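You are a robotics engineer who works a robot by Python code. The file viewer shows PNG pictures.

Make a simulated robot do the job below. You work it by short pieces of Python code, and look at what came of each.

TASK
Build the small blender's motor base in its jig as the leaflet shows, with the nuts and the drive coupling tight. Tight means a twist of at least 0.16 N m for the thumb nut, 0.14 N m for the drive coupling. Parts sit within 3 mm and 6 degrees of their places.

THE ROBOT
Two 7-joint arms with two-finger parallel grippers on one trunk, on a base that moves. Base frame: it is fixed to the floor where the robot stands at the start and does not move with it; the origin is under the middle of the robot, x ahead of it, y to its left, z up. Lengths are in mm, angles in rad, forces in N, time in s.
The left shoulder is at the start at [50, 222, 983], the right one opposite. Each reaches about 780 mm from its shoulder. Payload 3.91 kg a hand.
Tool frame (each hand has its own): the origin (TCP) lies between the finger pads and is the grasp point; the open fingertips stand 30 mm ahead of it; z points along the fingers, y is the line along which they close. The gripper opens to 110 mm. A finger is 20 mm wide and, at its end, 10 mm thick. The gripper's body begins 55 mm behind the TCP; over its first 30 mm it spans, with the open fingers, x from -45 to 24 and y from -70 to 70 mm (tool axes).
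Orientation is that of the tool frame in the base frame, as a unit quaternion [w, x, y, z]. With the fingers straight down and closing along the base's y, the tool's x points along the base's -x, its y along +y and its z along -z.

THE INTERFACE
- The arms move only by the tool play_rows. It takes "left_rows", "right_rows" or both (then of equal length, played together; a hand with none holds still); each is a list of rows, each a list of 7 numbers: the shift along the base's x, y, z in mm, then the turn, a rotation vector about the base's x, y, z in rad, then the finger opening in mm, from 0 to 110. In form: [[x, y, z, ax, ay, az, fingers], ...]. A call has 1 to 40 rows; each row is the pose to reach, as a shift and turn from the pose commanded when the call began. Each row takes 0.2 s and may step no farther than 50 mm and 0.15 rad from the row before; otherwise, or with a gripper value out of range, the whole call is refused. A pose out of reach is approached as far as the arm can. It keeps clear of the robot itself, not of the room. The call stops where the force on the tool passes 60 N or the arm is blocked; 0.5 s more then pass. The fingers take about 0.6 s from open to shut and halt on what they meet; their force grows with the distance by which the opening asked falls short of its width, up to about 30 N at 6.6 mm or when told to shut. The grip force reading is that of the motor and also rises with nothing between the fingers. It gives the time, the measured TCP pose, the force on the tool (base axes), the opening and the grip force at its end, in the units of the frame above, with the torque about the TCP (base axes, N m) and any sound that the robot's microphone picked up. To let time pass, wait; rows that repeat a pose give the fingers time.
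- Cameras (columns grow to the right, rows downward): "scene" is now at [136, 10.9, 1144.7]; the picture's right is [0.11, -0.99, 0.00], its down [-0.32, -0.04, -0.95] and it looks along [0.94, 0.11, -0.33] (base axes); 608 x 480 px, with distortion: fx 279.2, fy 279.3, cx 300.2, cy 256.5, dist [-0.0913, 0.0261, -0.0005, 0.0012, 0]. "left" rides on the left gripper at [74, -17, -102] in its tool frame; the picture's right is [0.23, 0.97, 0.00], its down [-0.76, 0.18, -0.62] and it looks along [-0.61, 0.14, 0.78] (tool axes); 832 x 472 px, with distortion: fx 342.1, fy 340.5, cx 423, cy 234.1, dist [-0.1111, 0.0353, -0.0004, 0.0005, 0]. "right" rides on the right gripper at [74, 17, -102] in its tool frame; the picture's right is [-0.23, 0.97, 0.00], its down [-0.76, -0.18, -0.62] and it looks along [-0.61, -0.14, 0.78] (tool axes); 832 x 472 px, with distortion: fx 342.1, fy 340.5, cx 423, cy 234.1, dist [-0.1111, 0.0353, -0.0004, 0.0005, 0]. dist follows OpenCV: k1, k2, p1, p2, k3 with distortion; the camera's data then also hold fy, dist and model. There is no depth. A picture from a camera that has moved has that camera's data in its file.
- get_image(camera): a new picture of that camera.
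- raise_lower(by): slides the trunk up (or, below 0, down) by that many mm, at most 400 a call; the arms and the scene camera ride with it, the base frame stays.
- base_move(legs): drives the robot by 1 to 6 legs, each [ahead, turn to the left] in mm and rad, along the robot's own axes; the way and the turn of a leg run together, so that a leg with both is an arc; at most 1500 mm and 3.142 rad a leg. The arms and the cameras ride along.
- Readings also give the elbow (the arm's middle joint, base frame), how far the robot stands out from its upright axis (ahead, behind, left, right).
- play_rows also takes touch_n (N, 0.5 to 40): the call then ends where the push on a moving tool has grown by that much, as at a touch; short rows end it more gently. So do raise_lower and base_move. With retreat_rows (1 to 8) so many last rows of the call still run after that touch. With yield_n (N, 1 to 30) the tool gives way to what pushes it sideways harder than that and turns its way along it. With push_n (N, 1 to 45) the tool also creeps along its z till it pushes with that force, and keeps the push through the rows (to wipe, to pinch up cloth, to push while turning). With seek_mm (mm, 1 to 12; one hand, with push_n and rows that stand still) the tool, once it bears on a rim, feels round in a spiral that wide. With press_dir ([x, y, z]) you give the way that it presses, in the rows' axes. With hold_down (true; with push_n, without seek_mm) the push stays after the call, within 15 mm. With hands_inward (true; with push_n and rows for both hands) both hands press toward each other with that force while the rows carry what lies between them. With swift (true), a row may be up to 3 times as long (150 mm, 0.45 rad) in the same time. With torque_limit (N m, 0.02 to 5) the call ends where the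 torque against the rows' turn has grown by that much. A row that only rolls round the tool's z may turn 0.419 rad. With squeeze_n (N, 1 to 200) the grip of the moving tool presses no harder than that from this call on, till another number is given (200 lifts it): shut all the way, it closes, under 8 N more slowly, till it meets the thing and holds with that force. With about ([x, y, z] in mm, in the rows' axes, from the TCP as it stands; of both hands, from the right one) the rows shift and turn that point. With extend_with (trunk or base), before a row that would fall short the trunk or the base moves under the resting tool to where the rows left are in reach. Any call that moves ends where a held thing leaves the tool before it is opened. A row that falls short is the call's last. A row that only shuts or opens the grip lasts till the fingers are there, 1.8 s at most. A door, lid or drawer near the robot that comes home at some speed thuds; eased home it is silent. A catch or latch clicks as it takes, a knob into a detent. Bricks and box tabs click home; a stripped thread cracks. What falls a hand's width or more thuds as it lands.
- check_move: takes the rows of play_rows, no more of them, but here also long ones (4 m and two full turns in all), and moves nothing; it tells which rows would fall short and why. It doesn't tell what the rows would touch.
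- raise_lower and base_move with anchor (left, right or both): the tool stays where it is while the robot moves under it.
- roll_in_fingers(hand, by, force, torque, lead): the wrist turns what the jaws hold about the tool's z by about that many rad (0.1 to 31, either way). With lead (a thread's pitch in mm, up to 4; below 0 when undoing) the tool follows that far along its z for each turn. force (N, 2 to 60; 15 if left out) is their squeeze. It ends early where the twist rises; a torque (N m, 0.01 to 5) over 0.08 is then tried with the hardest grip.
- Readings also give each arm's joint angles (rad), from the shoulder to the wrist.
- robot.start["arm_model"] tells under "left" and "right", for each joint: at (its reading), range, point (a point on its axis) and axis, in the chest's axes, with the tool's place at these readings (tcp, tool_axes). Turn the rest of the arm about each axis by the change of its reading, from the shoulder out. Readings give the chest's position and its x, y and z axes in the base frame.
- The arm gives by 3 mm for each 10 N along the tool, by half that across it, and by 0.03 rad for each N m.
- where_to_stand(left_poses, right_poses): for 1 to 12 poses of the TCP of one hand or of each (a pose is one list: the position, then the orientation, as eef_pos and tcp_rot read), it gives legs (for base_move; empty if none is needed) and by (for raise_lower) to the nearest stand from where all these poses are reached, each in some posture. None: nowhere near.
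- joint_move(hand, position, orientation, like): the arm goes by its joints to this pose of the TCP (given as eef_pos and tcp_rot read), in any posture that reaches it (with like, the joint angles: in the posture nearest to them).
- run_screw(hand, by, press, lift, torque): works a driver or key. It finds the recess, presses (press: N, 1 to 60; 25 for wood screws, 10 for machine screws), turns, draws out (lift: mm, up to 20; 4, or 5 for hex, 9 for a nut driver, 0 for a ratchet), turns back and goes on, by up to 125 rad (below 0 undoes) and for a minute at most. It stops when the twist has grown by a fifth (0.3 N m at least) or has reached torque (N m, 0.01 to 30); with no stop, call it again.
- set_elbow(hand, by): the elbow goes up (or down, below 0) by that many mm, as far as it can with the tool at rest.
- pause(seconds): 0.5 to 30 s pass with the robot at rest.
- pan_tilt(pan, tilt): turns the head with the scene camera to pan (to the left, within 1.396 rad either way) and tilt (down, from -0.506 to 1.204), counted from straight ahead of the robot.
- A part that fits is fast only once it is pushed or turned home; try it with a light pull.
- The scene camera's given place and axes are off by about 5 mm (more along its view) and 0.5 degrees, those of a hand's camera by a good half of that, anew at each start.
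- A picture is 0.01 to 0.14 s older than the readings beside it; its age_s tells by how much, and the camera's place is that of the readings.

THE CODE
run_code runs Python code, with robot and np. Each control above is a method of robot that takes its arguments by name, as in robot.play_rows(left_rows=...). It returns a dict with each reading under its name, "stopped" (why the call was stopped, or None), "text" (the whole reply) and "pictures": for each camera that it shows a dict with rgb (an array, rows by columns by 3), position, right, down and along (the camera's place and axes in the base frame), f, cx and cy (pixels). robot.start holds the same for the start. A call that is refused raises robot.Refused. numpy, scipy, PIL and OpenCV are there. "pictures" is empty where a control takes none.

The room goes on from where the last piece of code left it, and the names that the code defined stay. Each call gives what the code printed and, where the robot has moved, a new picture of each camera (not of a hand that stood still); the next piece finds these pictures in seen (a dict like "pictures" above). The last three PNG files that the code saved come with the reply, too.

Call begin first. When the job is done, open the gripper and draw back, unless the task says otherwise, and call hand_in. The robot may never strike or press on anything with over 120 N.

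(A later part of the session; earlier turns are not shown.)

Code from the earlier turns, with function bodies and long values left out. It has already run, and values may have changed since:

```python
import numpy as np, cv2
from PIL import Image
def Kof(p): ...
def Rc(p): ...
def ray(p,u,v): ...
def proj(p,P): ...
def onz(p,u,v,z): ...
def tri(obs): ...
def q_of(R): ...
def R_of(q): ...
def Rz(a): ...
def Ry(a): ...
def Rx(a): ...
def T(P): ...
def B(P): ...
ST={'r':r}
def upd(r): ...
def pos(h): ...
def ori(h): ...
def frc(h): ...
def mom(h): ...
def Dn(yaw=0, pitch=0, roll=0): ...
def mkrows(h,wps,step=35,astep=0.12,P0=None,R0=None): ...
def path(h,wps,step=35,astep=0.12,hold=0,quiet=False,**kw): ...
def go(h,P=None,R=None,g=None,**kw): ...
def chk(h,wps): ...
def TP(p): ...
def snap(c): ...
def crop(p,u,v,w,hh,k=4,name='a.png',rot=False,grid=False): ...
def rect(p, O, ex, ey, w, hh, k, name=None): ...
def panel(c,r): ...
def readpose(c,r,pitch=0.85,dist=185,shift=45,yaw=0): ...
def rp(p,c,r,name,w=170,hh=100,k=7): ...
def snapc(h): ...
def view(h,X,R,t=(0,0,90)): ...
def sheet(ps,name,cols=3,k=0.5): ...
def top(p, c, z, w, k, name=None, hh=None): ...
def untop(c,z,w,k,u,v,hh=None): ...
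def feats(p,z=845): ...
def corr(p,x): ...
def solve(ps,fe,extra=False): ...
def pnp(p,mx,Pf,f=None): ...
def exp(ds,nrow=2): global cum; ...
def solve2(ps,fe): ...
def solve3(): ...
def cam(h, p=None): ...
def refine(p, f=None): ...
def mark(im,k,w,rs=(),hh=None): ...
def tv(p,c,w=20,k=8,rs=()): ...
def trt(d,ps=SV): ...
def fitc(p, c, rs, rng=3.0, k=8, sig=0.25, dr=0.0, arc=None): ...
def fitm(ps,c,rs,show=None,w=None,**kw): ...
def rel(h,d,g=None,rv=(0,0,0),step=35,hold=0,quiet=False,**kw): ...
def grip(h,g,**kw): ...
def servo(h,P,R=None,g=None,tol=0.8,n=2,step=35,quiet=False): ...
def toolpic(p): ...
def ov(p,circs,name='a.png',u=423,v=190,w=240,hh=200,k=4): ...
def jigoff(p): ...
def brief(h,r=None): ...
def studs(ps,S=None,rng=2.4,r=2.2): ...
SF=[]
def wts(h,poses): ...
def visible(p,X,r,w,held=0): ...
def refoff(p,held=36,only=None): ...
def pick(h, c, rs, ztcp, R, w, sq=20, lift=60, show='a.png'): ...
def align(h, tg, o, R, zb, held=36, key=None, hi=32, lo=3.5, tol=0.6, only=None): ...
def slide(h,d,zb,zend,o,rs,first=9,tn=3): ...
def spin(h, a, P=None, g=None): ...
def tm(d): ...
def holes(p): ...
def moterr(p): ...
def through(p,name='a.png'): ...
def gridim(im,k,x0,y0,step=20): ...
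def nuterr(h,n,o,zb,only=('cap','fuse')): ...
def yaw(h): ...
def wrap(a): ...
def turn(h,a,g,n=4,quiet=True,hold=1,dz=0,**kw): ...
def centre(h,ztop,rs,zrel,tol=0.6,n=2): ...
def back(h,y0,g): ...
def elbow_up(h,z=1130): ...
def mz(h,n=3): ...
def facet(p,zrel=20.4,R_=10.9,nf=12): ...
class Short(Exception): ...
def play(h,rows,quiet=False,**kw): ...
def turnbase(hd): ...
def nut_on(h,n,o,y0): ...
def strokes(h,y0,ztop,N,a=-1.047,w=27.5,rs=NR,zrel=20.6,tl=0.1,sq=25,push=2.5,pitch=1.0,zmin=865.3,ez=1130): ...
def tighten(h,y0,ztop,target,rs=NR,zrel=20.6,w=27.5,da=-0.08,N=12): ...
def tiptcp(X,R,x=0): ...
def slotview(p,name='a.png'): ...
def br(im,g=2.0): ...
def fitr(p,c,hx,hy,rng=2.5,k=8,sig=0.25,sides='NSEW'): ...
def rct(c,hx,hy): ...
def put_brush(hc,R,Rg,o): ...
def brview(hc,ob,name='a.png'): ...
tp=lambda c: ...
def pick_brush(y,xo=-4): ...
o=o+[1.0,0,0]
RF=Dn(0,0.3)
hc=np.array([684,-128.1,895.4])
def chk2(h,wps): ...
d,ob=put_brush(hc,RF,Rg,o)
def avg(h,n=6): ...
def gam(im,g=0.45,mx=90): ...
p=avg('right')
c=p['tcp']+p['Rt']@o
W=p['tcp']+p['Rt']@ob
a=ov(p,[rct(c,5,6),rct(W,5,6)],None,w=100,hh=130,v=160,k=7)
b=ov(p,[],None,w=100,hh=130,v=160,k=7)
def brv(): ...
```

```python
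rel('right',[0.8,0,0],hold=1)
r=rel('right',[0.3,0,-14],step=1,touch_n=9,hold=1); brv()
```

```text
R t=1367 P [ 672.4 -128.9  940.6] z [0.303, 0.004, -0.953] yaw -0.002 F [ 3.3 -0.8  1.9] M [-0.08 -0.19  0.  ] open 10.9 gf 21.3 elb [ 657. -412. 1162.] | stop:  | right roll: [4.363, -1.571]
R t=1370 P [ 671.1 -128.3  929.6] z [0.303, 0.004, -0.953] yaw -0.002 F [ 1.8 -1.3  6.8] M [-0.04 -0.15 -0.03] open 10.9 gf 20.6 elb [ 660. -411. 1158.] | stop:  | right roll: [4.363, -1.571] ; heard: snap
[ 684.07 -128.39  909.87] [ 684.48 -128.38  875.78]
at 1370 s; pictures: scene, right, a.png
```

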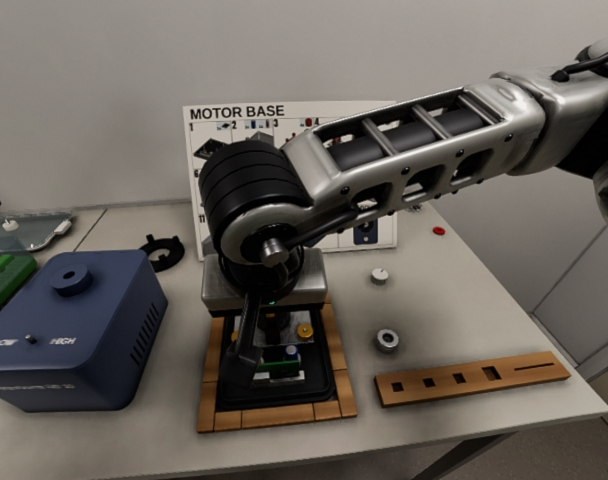

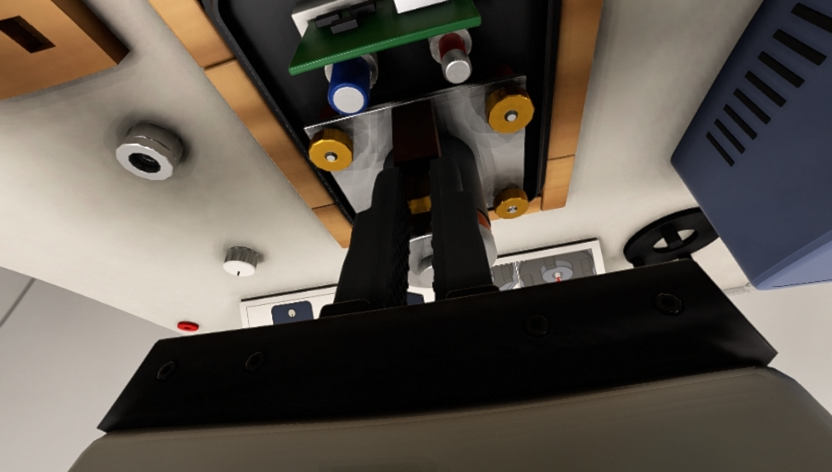

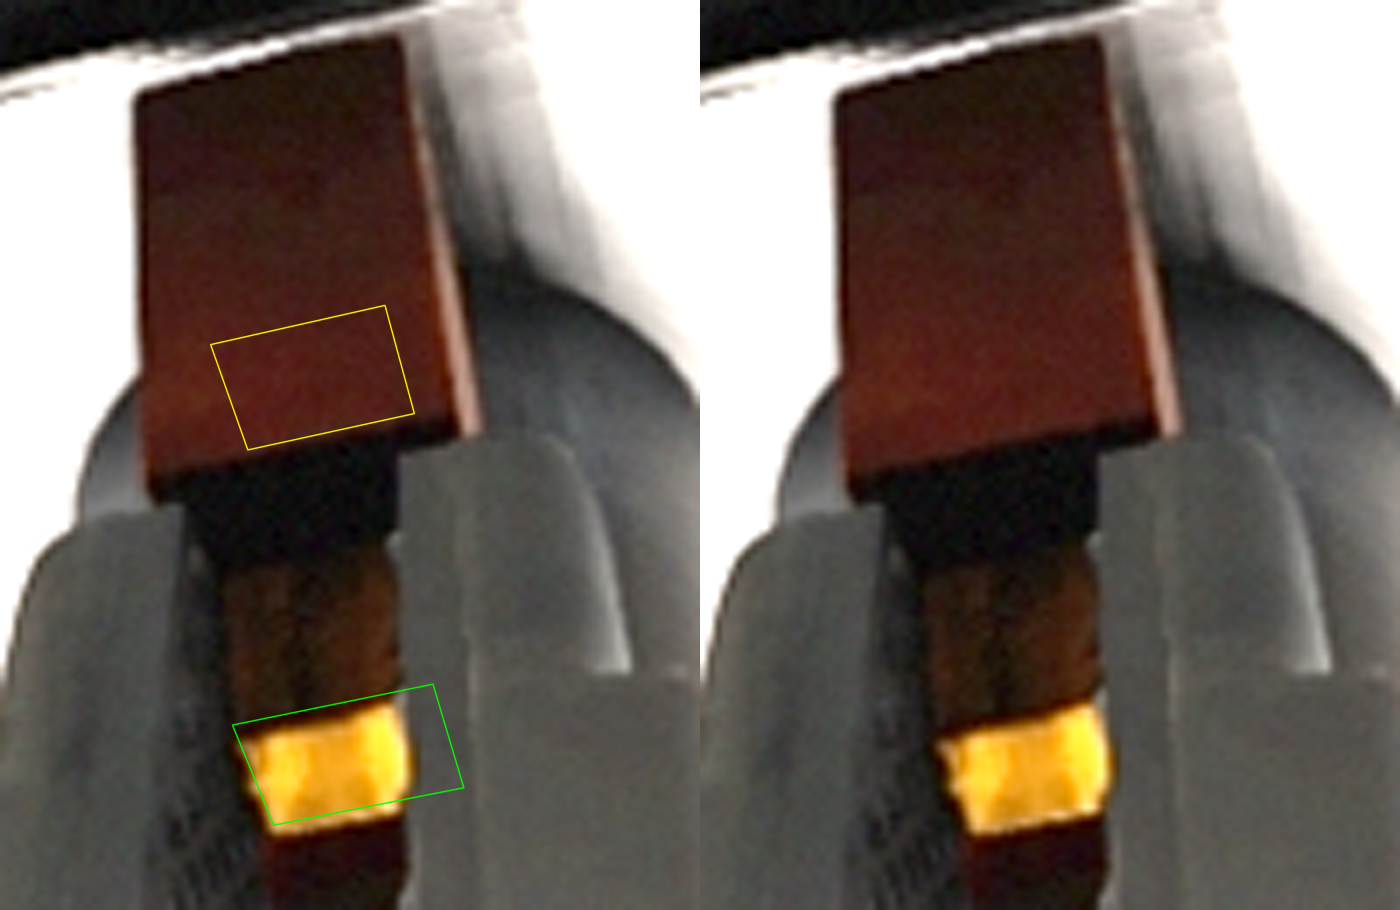

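```python
grip('right',24)
rel('right',[-4,0,20],step=7,quiet=True); rel('right',[-10,-20,60],step=25,quiet=True)
path('right',[([660,-230,1010],RF),([722,-260,980],Dn(np.pi/2-np.pi,0.0))],hold=1)
print(chk2('right',[([722,-240,960],Dn(-np.pi/2,-0.3))]))
```

```text
R t=1372 P [ 670.9 -128.2  929.6] z [0.303, 0.004, -0.953] yaw -0.002 F [ 0.   0.2 -0.2] M [0.   0.02 0.  ] open 23.9 gf 0.0 elb [ 656. -411. 1157.] | stop:  | right roll: [4.363, -1.571]
R t=1377 P [ 723.  -258.8  979.8] z [-0.003, 0.0, -1.0] yaw -1.573 F [-0.1  0.1 -1.7] M [-0.    0.04  0.01] open 23.9 gf 0.1 elb [ 607. -521. 1158.] | stop:  | right roll: [3.665, -2.618]
every row is in reach
at 1377 s; pictures: scene, right
```

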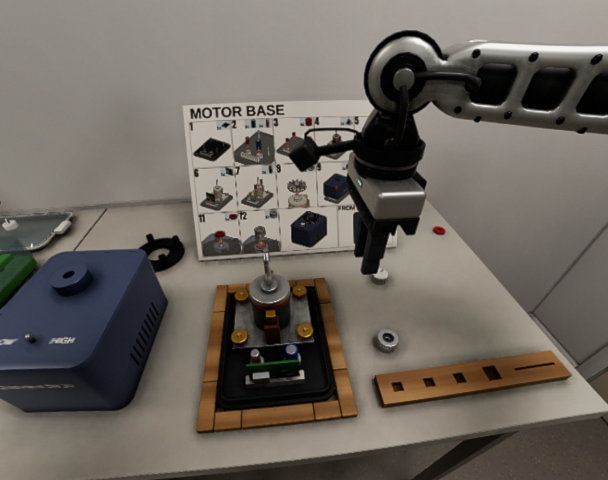

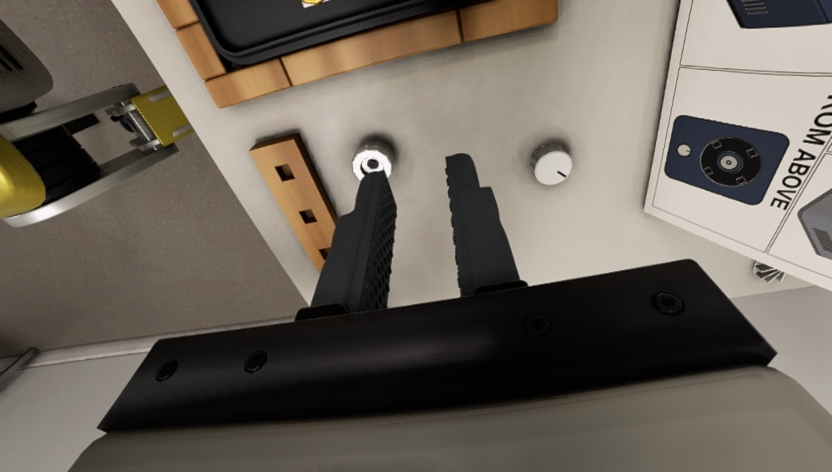

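```python
spin('right',-np.pi,[722,-270,985],100)
go('right',[722,-215,960],Dn(np.pi/2,0.55),hold=1)
p=cam('right'); SB=p
ov(p,[rct([684,-128.2,911],5,6),rct([760.3,-128.2,911],5,6),([722.3,-128.2,920.3],27.7),([722.3,-128.2,926],11),([722.3,-128.2,984.2],4)],'a.png',w=330,hh=260,v=150,k=4)
```

```text
R t=1383 P [ 722.2 -271.3  984.1] z [-0.0, -0.003, -1.0] yaw 1.563 F [-0.5 -0.4 -0.1] M [-0.03  0.03 -0.02] open 99.9 gf 0.0 elb [ 582. -515. 1219.] | stop:  | right roll: [0.524, -5.76]
R t=1385 P [ 724.6 -213.9  960.5] z [0.0, 0.519, -0.855] yaw 1.574 F [-0.3 -0.  -0.5] M [ 0.02 -0.   -0.02] open 99.9 gf 0.0 elb [ 576. -559. 1158.] | stop:  | right roll: [0.873, -5.585]
at 1385 s; pictures: scene, right, a.png
```

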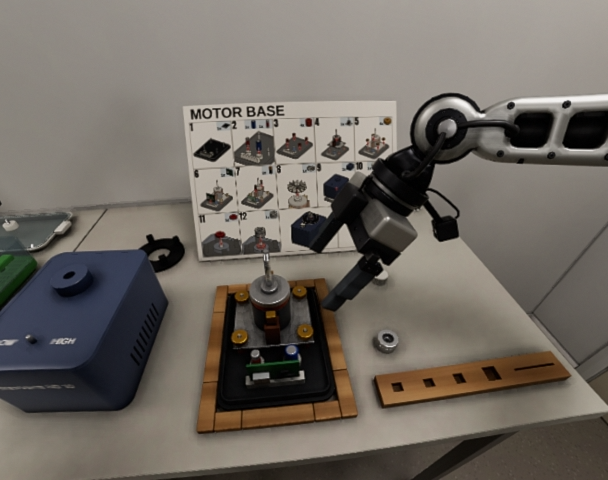

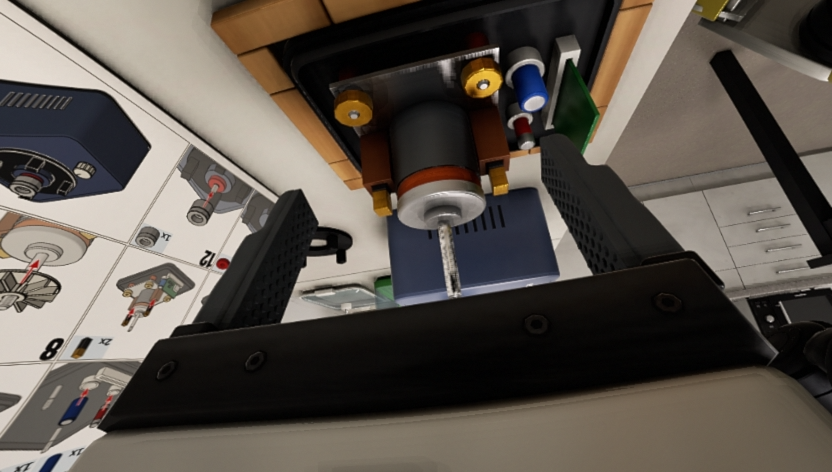

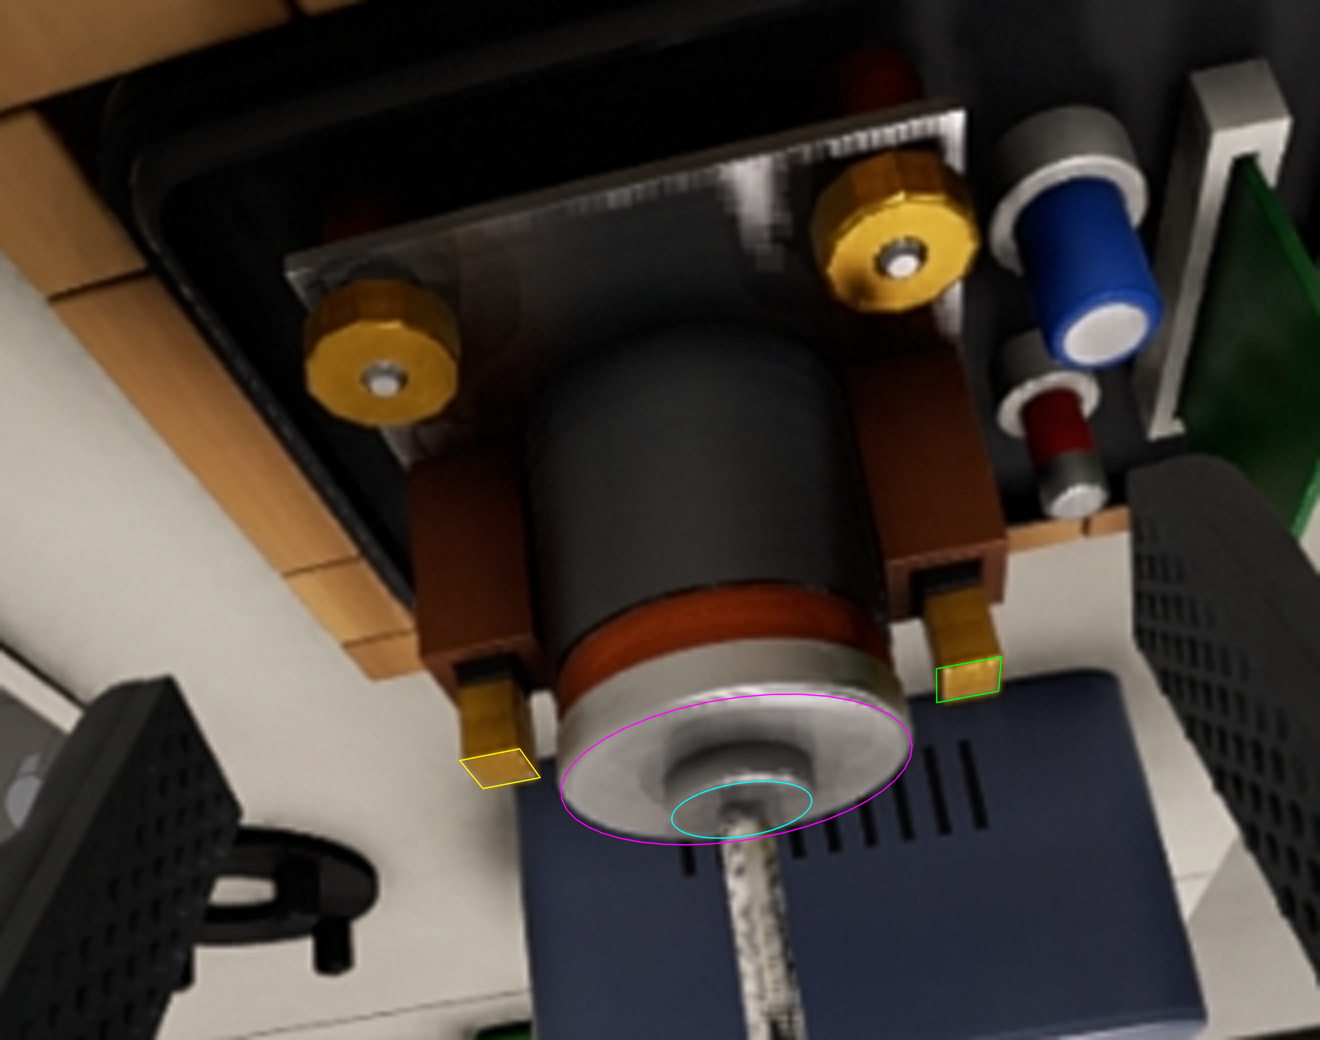

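```python
print(ST['r']['stands out'],ST['r']['trunk travel left (down, up)'],ST['r']['robot x, y, heading'],T(np.r_[ST['r']['robot x, y, heading'][:2],0]))
ims=[]
for p in (SF if isinstance(SF,list) else list(SF.values())):
    uv=proj(p,np.array([1074.7,-510.8,830])); print(uv,p['position'])
    if 40<uv[0]<790 and 40<uv[1]<430: ims.append(ov(p,[],None,u=uv[0],v=uv[1],w=80,hh=80,k=7))
sheet(ims,'a.png',min(3,len(ims)),1)
im=cv2.resize(SB['rgb'][200:340,0:130],None,fx=6,fy=6,interpolation=cv2.INTER_CUBIC)[::-1,::-1]; Image.fromarray(im).save('b.png')
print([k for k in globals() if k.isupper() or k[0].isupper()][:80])
```

```text
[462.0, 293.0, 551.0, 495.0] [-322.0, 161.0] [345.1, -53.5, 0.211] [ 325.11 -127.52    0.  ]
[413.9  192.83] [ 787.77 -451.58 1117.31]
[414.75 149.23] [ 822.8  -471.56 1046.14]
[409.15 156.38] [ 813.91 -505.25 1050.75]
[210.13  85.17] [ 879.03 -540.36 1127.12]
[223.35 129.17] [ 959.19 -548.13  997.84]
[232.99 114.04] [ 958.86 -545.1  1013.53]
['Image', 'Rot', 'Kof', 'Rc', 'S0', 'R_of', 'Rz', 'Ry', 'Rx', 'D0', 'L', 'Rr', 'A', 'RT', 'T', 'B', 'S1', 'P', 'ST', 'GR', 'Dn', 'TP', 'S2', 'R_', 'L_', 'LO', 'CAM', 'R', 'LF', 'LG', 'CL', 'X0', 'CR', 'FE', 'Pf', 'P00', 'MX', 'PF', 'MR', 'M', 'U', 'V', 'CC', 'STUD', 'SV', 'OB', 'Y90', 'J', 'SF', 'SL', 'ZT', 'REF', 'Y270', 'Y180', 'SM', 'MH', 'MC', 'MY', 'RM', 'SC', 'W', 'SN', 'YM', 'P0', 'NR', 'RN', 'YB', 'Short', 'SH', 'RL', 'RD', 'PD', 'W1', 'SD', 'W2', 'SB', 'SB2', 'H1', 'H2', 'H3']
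at 1385 s; pictures: a.png, b.png
```

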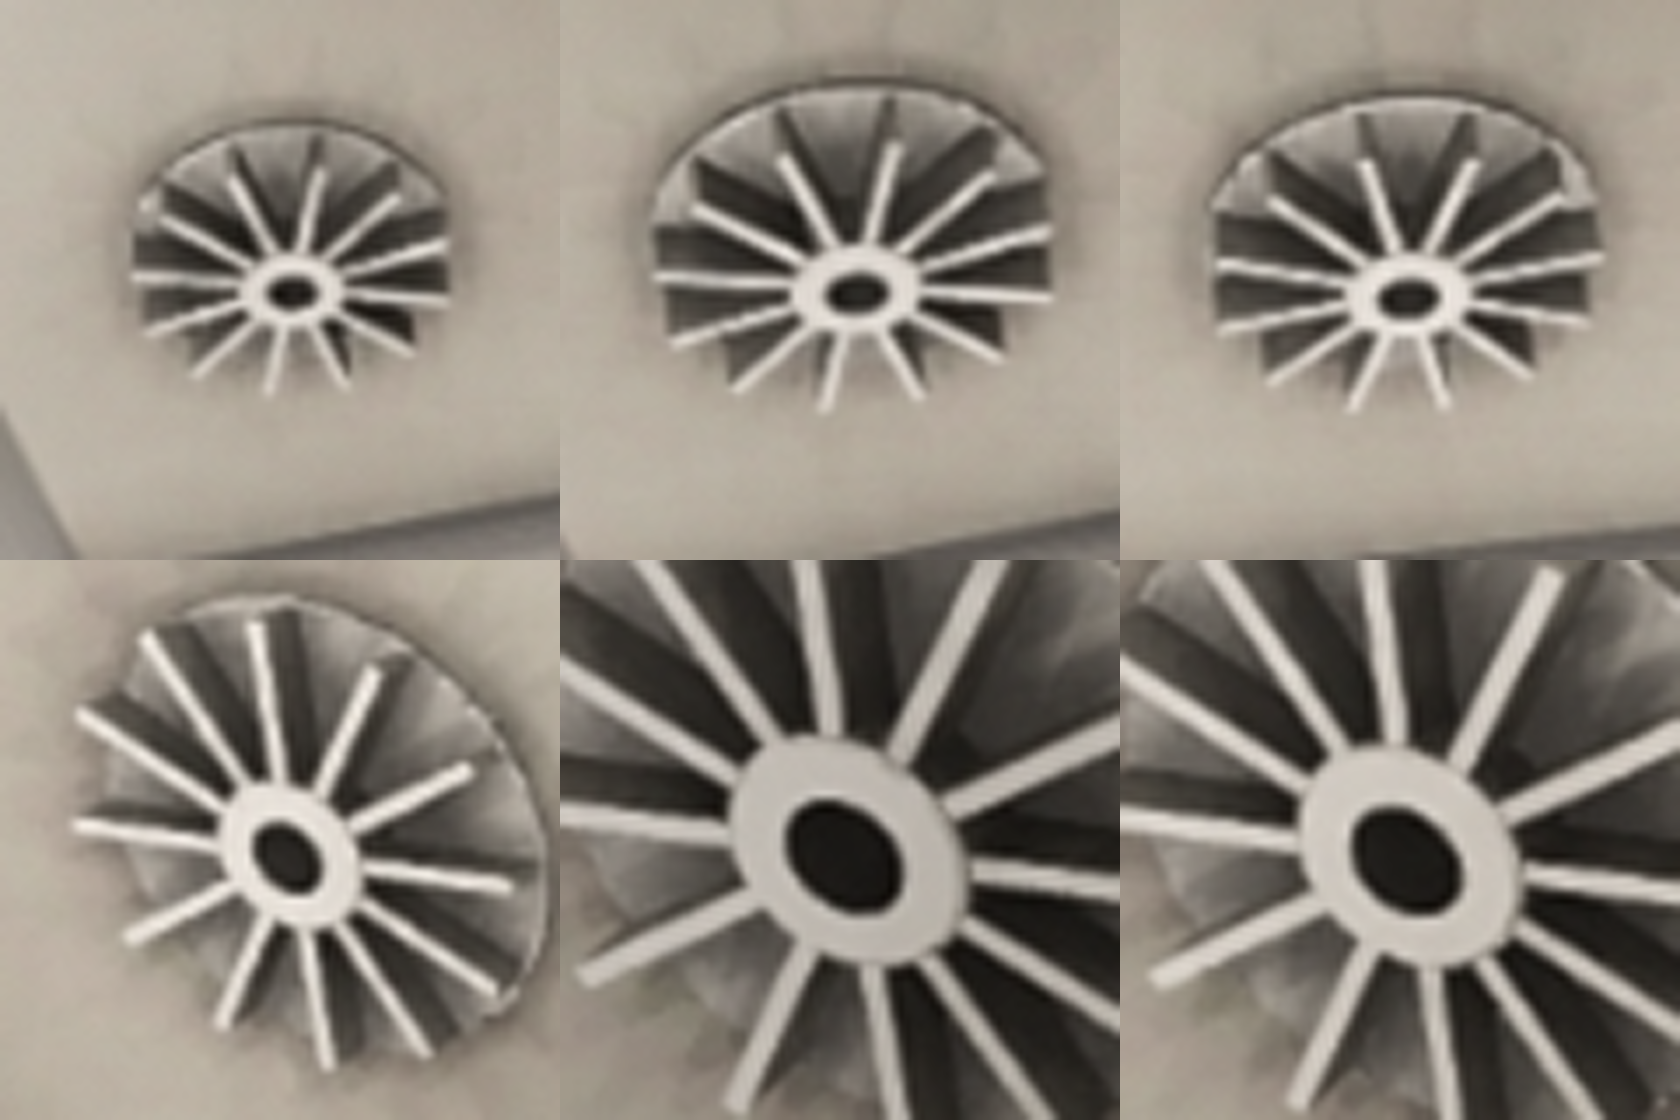

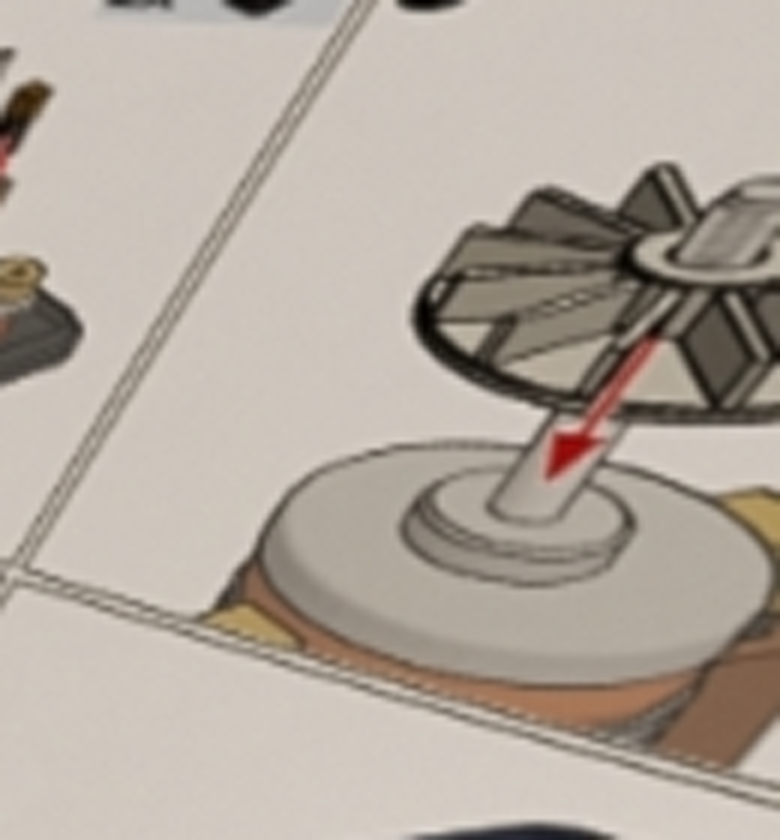

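```python
SFl=SF if isinstance(SF,list) else list(SF.values())
c0=np.array([1074.7,-510.8,832.5])
for z in (831,833,835):
    P,cs,e=fitm(SFl,np.r_[c0[:2],z],[4.4,8.6],show='a.png' if z==833 else None,w=64); print(z,P,cs[:,:2].round(1).tolist())
go('right',[700,-300,1010],Dn(np.pi/2),quiet=True)
spin('right',4.3,[680,-470,1020],80)
print(wts('right',[([1074.7,-510.8,853],Dn(-0.4,0))]),wts('right',[([1066,-507,853],Dn(-0.4,0.3))]),wts('right',[([1061,-505,853],Dn(-0.4,0.5))]))
```

```text
831 [1073.9  -510.05  832.29] [[1074.8, -510.4], [1075.3, -509.9], [1076.2, -510.4], [1074.4, -509.4], [1074.6, -510.2], [1075.1, -509.8]]
833 [1073.97 -510.04  832.21] [[1072.8, -509.9], [1073.0, -509.5], [1073.8, -510.4], [1073.1, -509.6], [1073.2, -510.7], [1073.8, -510.2]]
835 [1073.72 -510.04  832.7 ] [[1071.3, -509.6], [1071.3, -509.2], [1071.4, -510.3], [1071.8, -509.8], [1071.8, -511.1], [1072.5, -510.6]]
R t=1393 P [ 679.2 -469.1 1019.4] z [0.003, -0.005, -1.0] yaw -0.420 F [-0.2 -0.1 -0.4] M [ 0.01 -0.02  0.  ] open 80.3 gf 0.0 elb [ 456. -633. 1120.] | stop:  | right roll: [5.061, -0.873]
([[0.0, -0.983], [811.2, 0.0], [0.0, 1.506]], 0.0) ([[0.0, -1.571], [150.0, 0.0], [0.0, 2.618]], 0.0) ([[0.0, -1.571], [150.0, 0.0], [0.0, 2.618]], 0.0)
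at 1393 s; pictures: scene, right, a.png
```

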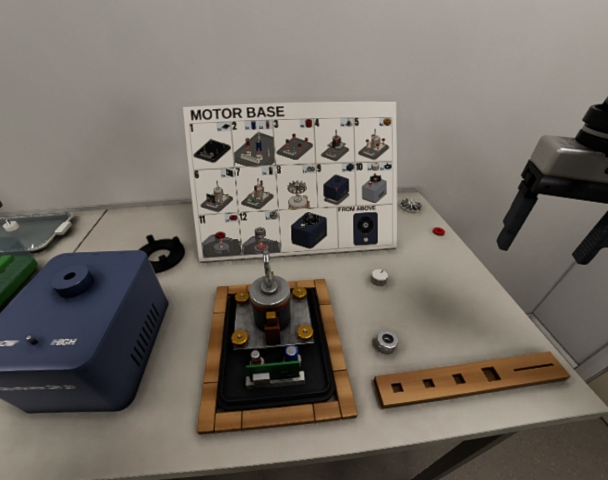

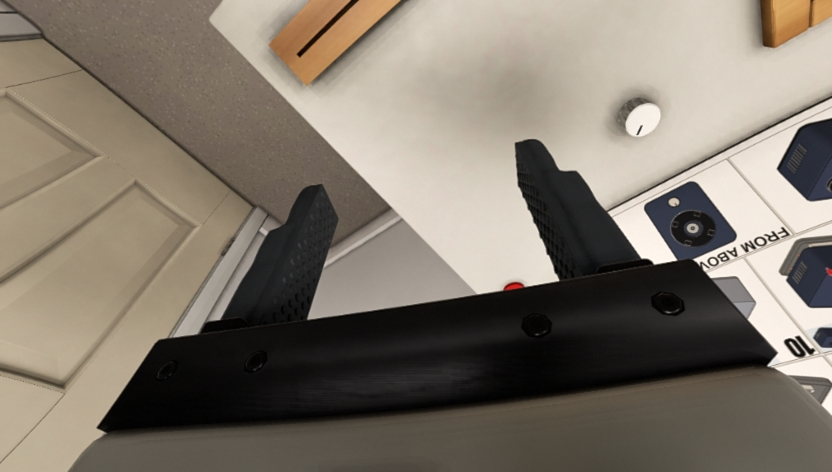

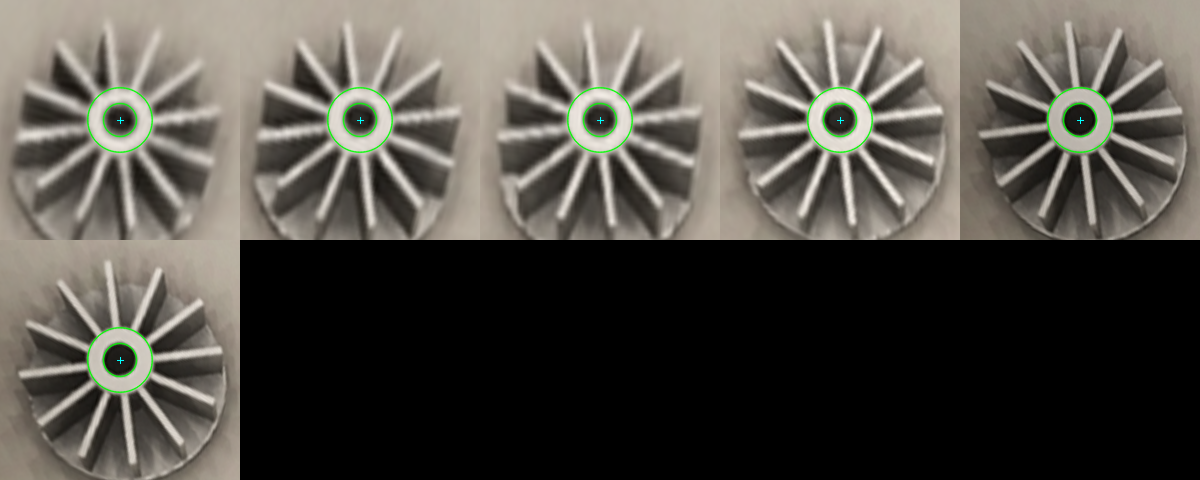

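```python
go('right',[640,-520,1045],Dn(-0.9),quiet=True)
turnbase(0.85)
FAN=np.array([1073.9,-510.0,832.2]); RFan=Dn(-0.4,0.3)
tpf=lambda c,R,z=824.5: tiptcp([c[0],c[1],z],R,0)
for R_ in (Dn(-0.4,0.2),Dn(-0.4,0.3),Dn(-0.4,0.4)):
    print(chk2('right',[([820,-480,1010],R_),([950,-520,960],R_),(tpf(FAN,R_)+[0,0,50],R_),(tpf(FAN,R_),R_)]))
```

```text
None [348.7, -49.3, 1.069] [ 326.99 -128.25 1081.1 ]
R t=1397 P [ 829.  -151.4 1044.4] z [-0.002, 0.002, -1.0] yaw -0.050 F [0.2 0.3 0.4] M [-0.01 -0.03 -0.01] open 80.3 gf 0.0 elb [ 775. -403. 1102.] | stop:  | 
L t=1397 P [ 333.6  332.2 1088.8] z [0.004, 0.003, -1.0] yaw 2.356 F [0.7 0.3 0.2] M [ 0.03  0.03 -0.01] open 109.2 gf 0.1 elb [  68.  315. 1164.] | stop:  | 
right hand would fall short: row 1, 2, 3, 4, 5, 6, 7, 8, 9, 10, 11, 12, 13, 14, 15, 16 (row 1: joint 6 at its end (1 is at the shoulder); short by 31.0 mm and 0.035 rad; another posture of the arm reaches the last pose; with exten
right hand would fall short: row 1, 2, 3, 4, 5, 6, 7, 8, 9, 10, 11, 12, 13, 14, 15, 16 (row 1: joint 6 at its end (1 is at the shoulder); short by 31.0 mm and 0.035 rad; another posture of the arm reaches the last pose; with exten
right hand would fall short: row 1, 2, 3, 4, 5, 6, 7, 8, 9, 10, 11, 12, 13, 14, 15, 16 (row 1: joint 6 at its end (1 is at the shoulder); short by 31.0 mm and 0.052 rad; another posture of the arm reaches the last pose; with exten
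at 1397 s; pictures: scene, right, left
```

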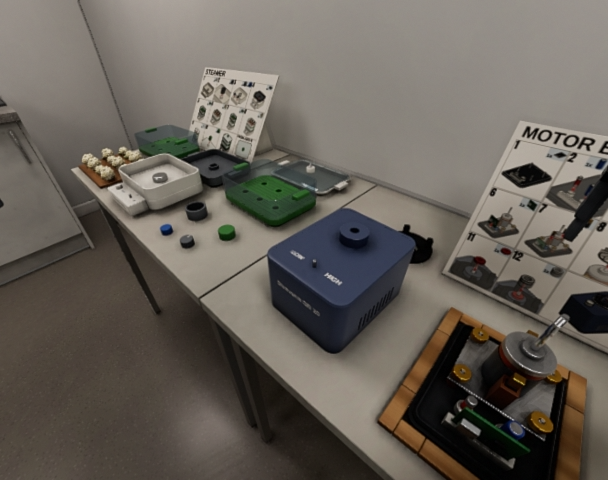

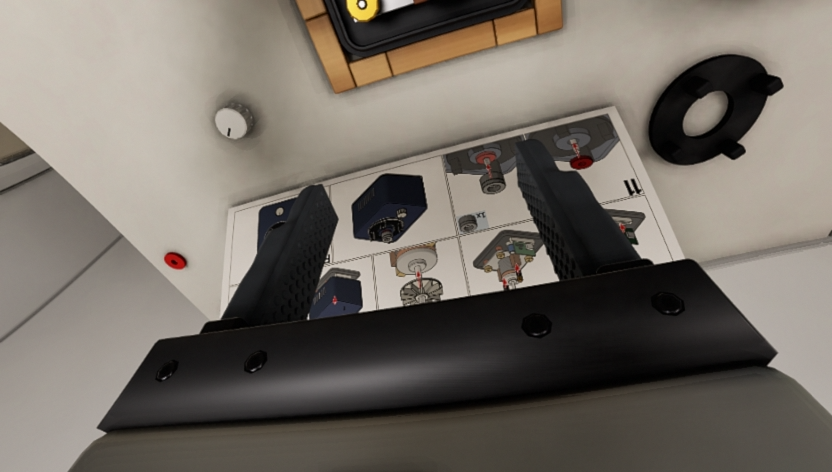

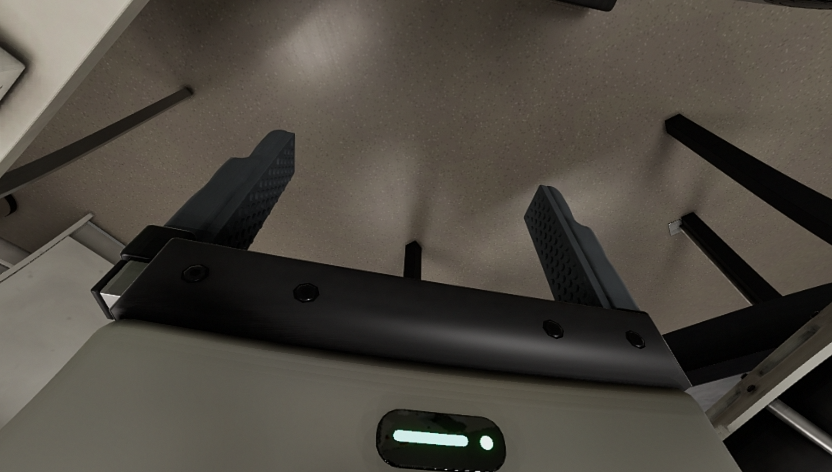

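```python
print(ST['r']['right_joint angles'])
elbow_up('right',1220); print(ST['r']['right_joint angles']); brief('right')
for R_ in (Dn(-0.4,0.2),Dn(-0.4,0.3),Dn(-0.4,0.4)):
    print(chk2('right',[([835,-200,1010],Dn(-0.1,0.2)),([850,-480,980],R_),([950,-520,960],R_),(tpf(FAN,R_)+[0,0,50],R_),(tpf(FAN,R_),R_)]))
```

```text
[2.066, 1.484, -1.541, 2.005, -1.29, 2.019, -1.658]
elbow [ 766. -409. 1128.] None
[2.864, 1.456, -2.403, 2.014, -1.255, 1.925, -1.688]
R t=1399 P [ 828.9 -150.9 1044.3] z [-0.002, 0.002, -1.0] yaw -0.050 F [ 0.1 -0.3  0. ] M [-0.03 -0.02 -0.02] open 80.3 gf 0.0 elb [ 766. -409. 1128.] | stop:  | right hand out of reach, approached as far as the arm can: row 1
every row is in reach
every row is in reach
every row is in reach
at 1399 s; pictures: scene
```

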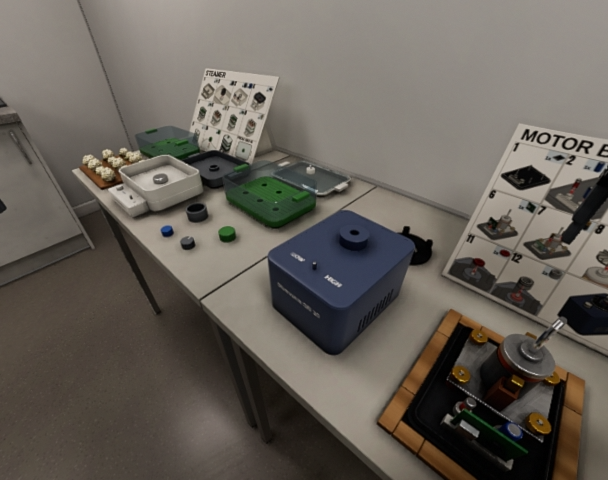

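```python
RFan=Dn(-0.4,0.25); print(ST['r']['head pan, tilt'])
upd(robot.pan_tilt(pan=-1.25,tilt=0.4))
path('right',[([835,-200,1010],Dn(-0.1,0.2)),([850,-480,980],RFan),([950,-525,950],RFan)],hold=1); print(ST['r']['right_joint angles'])
```

```text
[-0.098, 0.698]
R t=1406 P [ 947.6 -526.3  950.2] z [0.225, -0.099, -0.969] yaw -0.398 F [-0.1  1.1  0.7] M [-0.   -0.01  0.01] open 80.3 gf 0.0 elb [ 619. -521. 1095.] | stop:  | right roll: [5.76, -0.349]
[1.499, 2.168, -1.381, 1.431, -1.676, 1.492, -2.63]
at 1406 s; pictures: scene, right
```

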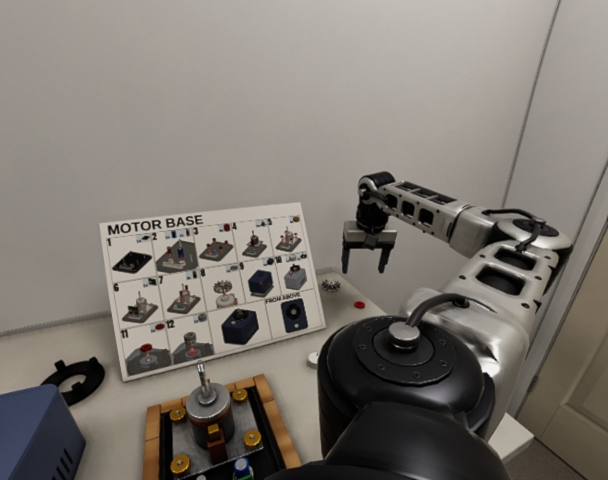

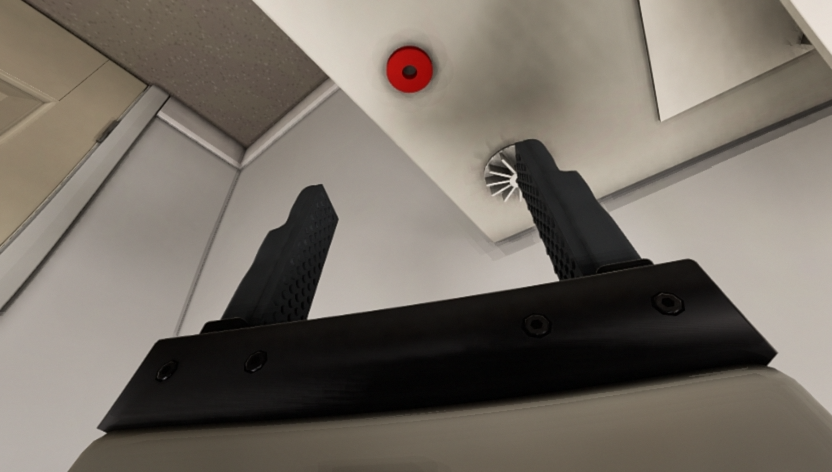

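```python
SW=[cam('right')]
go('right',[1000,-520,915],RFan,hold=1,quiet=True); SW.append(cam('right'))
go('right',tpf(FAN,RFan)+[0,0,40],RFan,hold=1,step=20,touch_n=5); p=cam('right')
P,cs,e=fitm([SW[1],p],FAN,[4.4,8.6],show='b.png',w=64,rng=5); print(P,cs)
ov(p,[(cs[1],4.4),(cs[1],8.6),(cs[1],27.5)],'a.png',w=300,hh=200,v=140,k=4)
```

```text
R t=1410 P [1067.1 -506.   893.6] z [0.231, -0.097, -0.968] yaw -0.402 F [-0.2 -0.2  0.6] M [-0.02  0.   -0.01] open 80.3 gf 0.0 elb [ 740. -449. 1081.] | stop:  | right roll: [5.76, -0.175]
[1073.04 -510.65  832.65] [[1073.5 -510.8  832.2]
 [1073.3 -510.8  832.2]]
at 1410 s; pictures: scene, right, b.png, a.png
```

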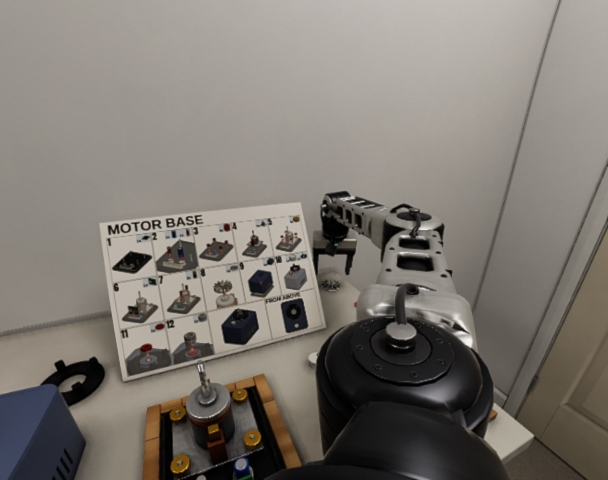

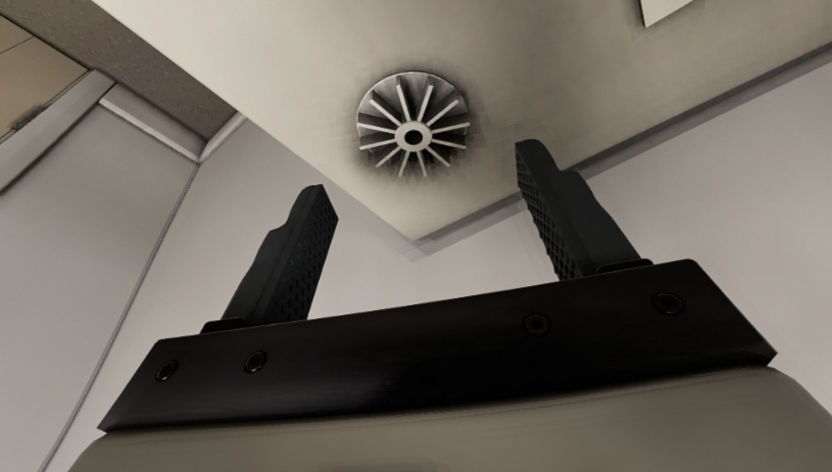

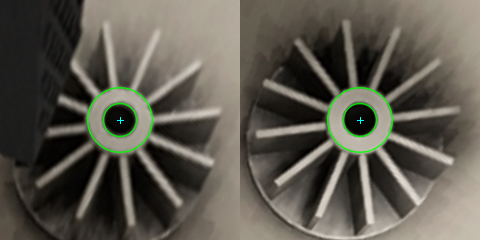

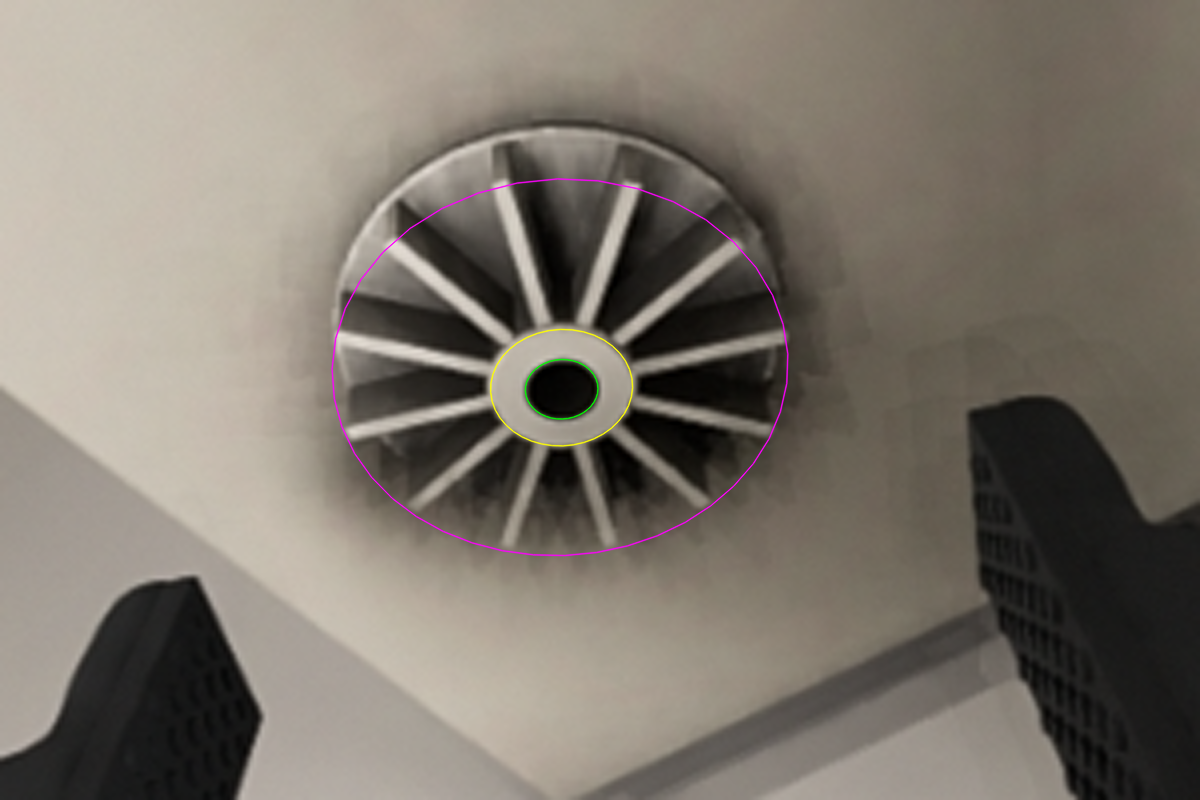

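```python
FR=[4.4,8.6]; c=cs[1].copy()
rel('right',tpf(c,RFan,824.2)-p['tcp'],70,step=5,touch_n=3,hold=1)
for i in range(3):
    p=cam('right'); c=fitc(p,c,FR); d=tpf(c,p['Rt'],824.2)-p['tcp']; print('  off',d)
    if np.abs(d).max()<0.9 or i==2: break
    rel('right',d*.8,hold=1,quiet=True,touch_n=3)
brief('right'); ov(p,[(c,4.4),(c,8.6),(c,27.5)],'a.png',w=300,hh=200,v=170,k=4)
```

```text
R t=1412 P [1068.2 -509.1  852.1] z [0.231, -0.097, -0.968] yaw -0.402 F [-0.3  0.1 -0.3] M [ 0.02  0.02 -0.01] open 70.0 gf 0.0 elb [ 741. -446. 1080.] | stop:  | right roll: [5.76, -0.175]
  off [ 0.34 -0.2   0.38]
R t=1412 P [1068.2 -509.1  852.1] z [0.231, -0.097, -0.968] yaw -0.402 F [-0.3  0.1 -0.3] M [ 0.02  0.02 -0.01] open 70.0 gf 0.0 elb [ 741. -446. 1080.] | stop:  | right roll: [5.76, -0.175]
at 1412 s; pictures: scene, right, a.png
```

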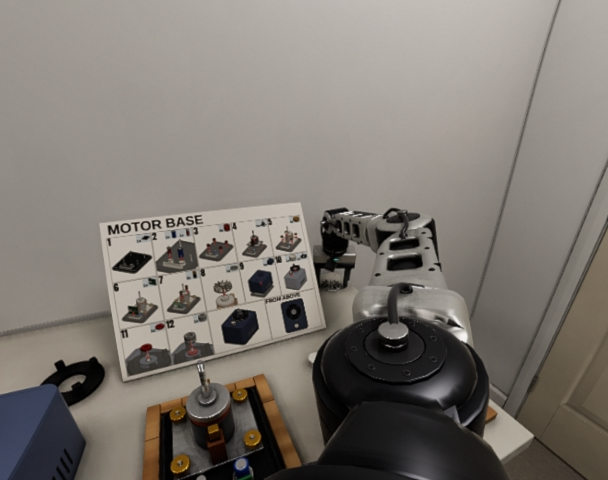

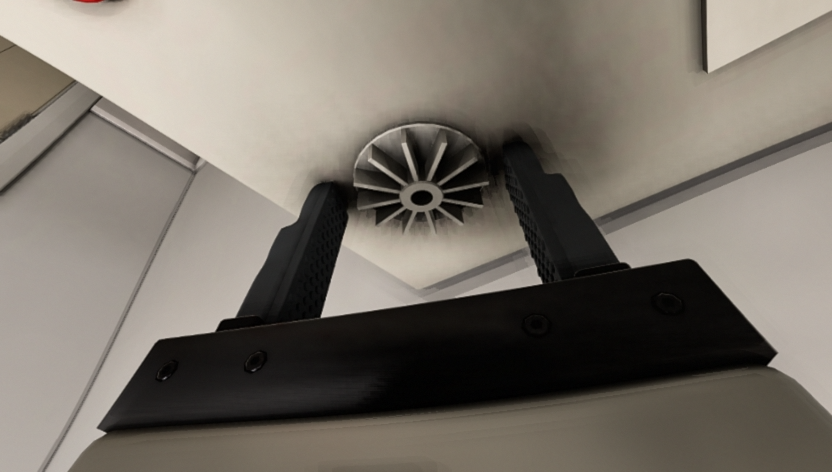

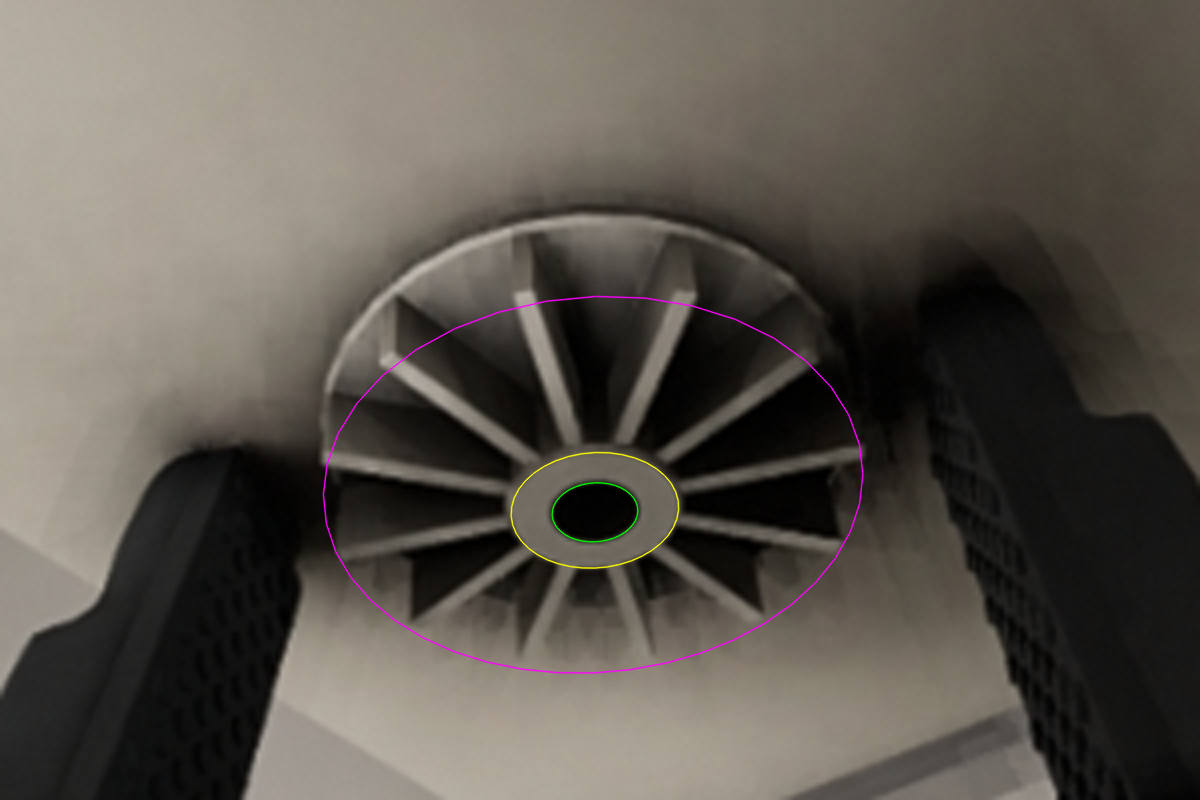

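```python
grip('right',0,squeeze_n=20); p=cam('right'); c=fitc(p,c,FR); o=p['Rt'].T@(c-p['tcp']); Rg=p['Rt']; print('in hand',o)
a=ov(p,[(c,4.4),(c,8.6),(c-[0,0,11],28)],None,w=200,hh=160,v=170,k=4)
rel('right',[0,0,9],step=3,quiet=True); rel('right',[0,0,30],step=10,hold=1)
p=cam('right'); c=p['tcp']+p['Rt']@o; print(fitc(p,c,FR)-c)
b=ov(p,[(c,4.4),(c,8.6),(c-[0,0,11],28)],None,w=200,hh=160,v=170,k=4); sheet([a,b],'a.png',2,1)
```

```text
R t=1413 P [1068.3 -509.1  852.1] z [0.231, -0.099, -0.968] yaw -0.402 F [ 0.2 -0.7 -1.1] M [ 0.02  0.01 -0.02] open 55.0 gf 18.0 elb [ 741. -446. 1080.] | stop:  | right roll: [5.76, -0.175]
in hand [-2.44 -0.59 21.93]
R t=1415 P [1065.2 -508.3  889.9] z [0.231, -0.099, -0.968] yaw -0.402 F [-0.2 -0.4 -0.2] M [ 0.    0.   -0.03] open 55.0 gf 17.8 elb [ 739. -450. 1082.] | stop:  | right roll: [5.76, -0.175]
[0. 0. 0.]
at 1415 s; pictures: scene, right, a.png
```

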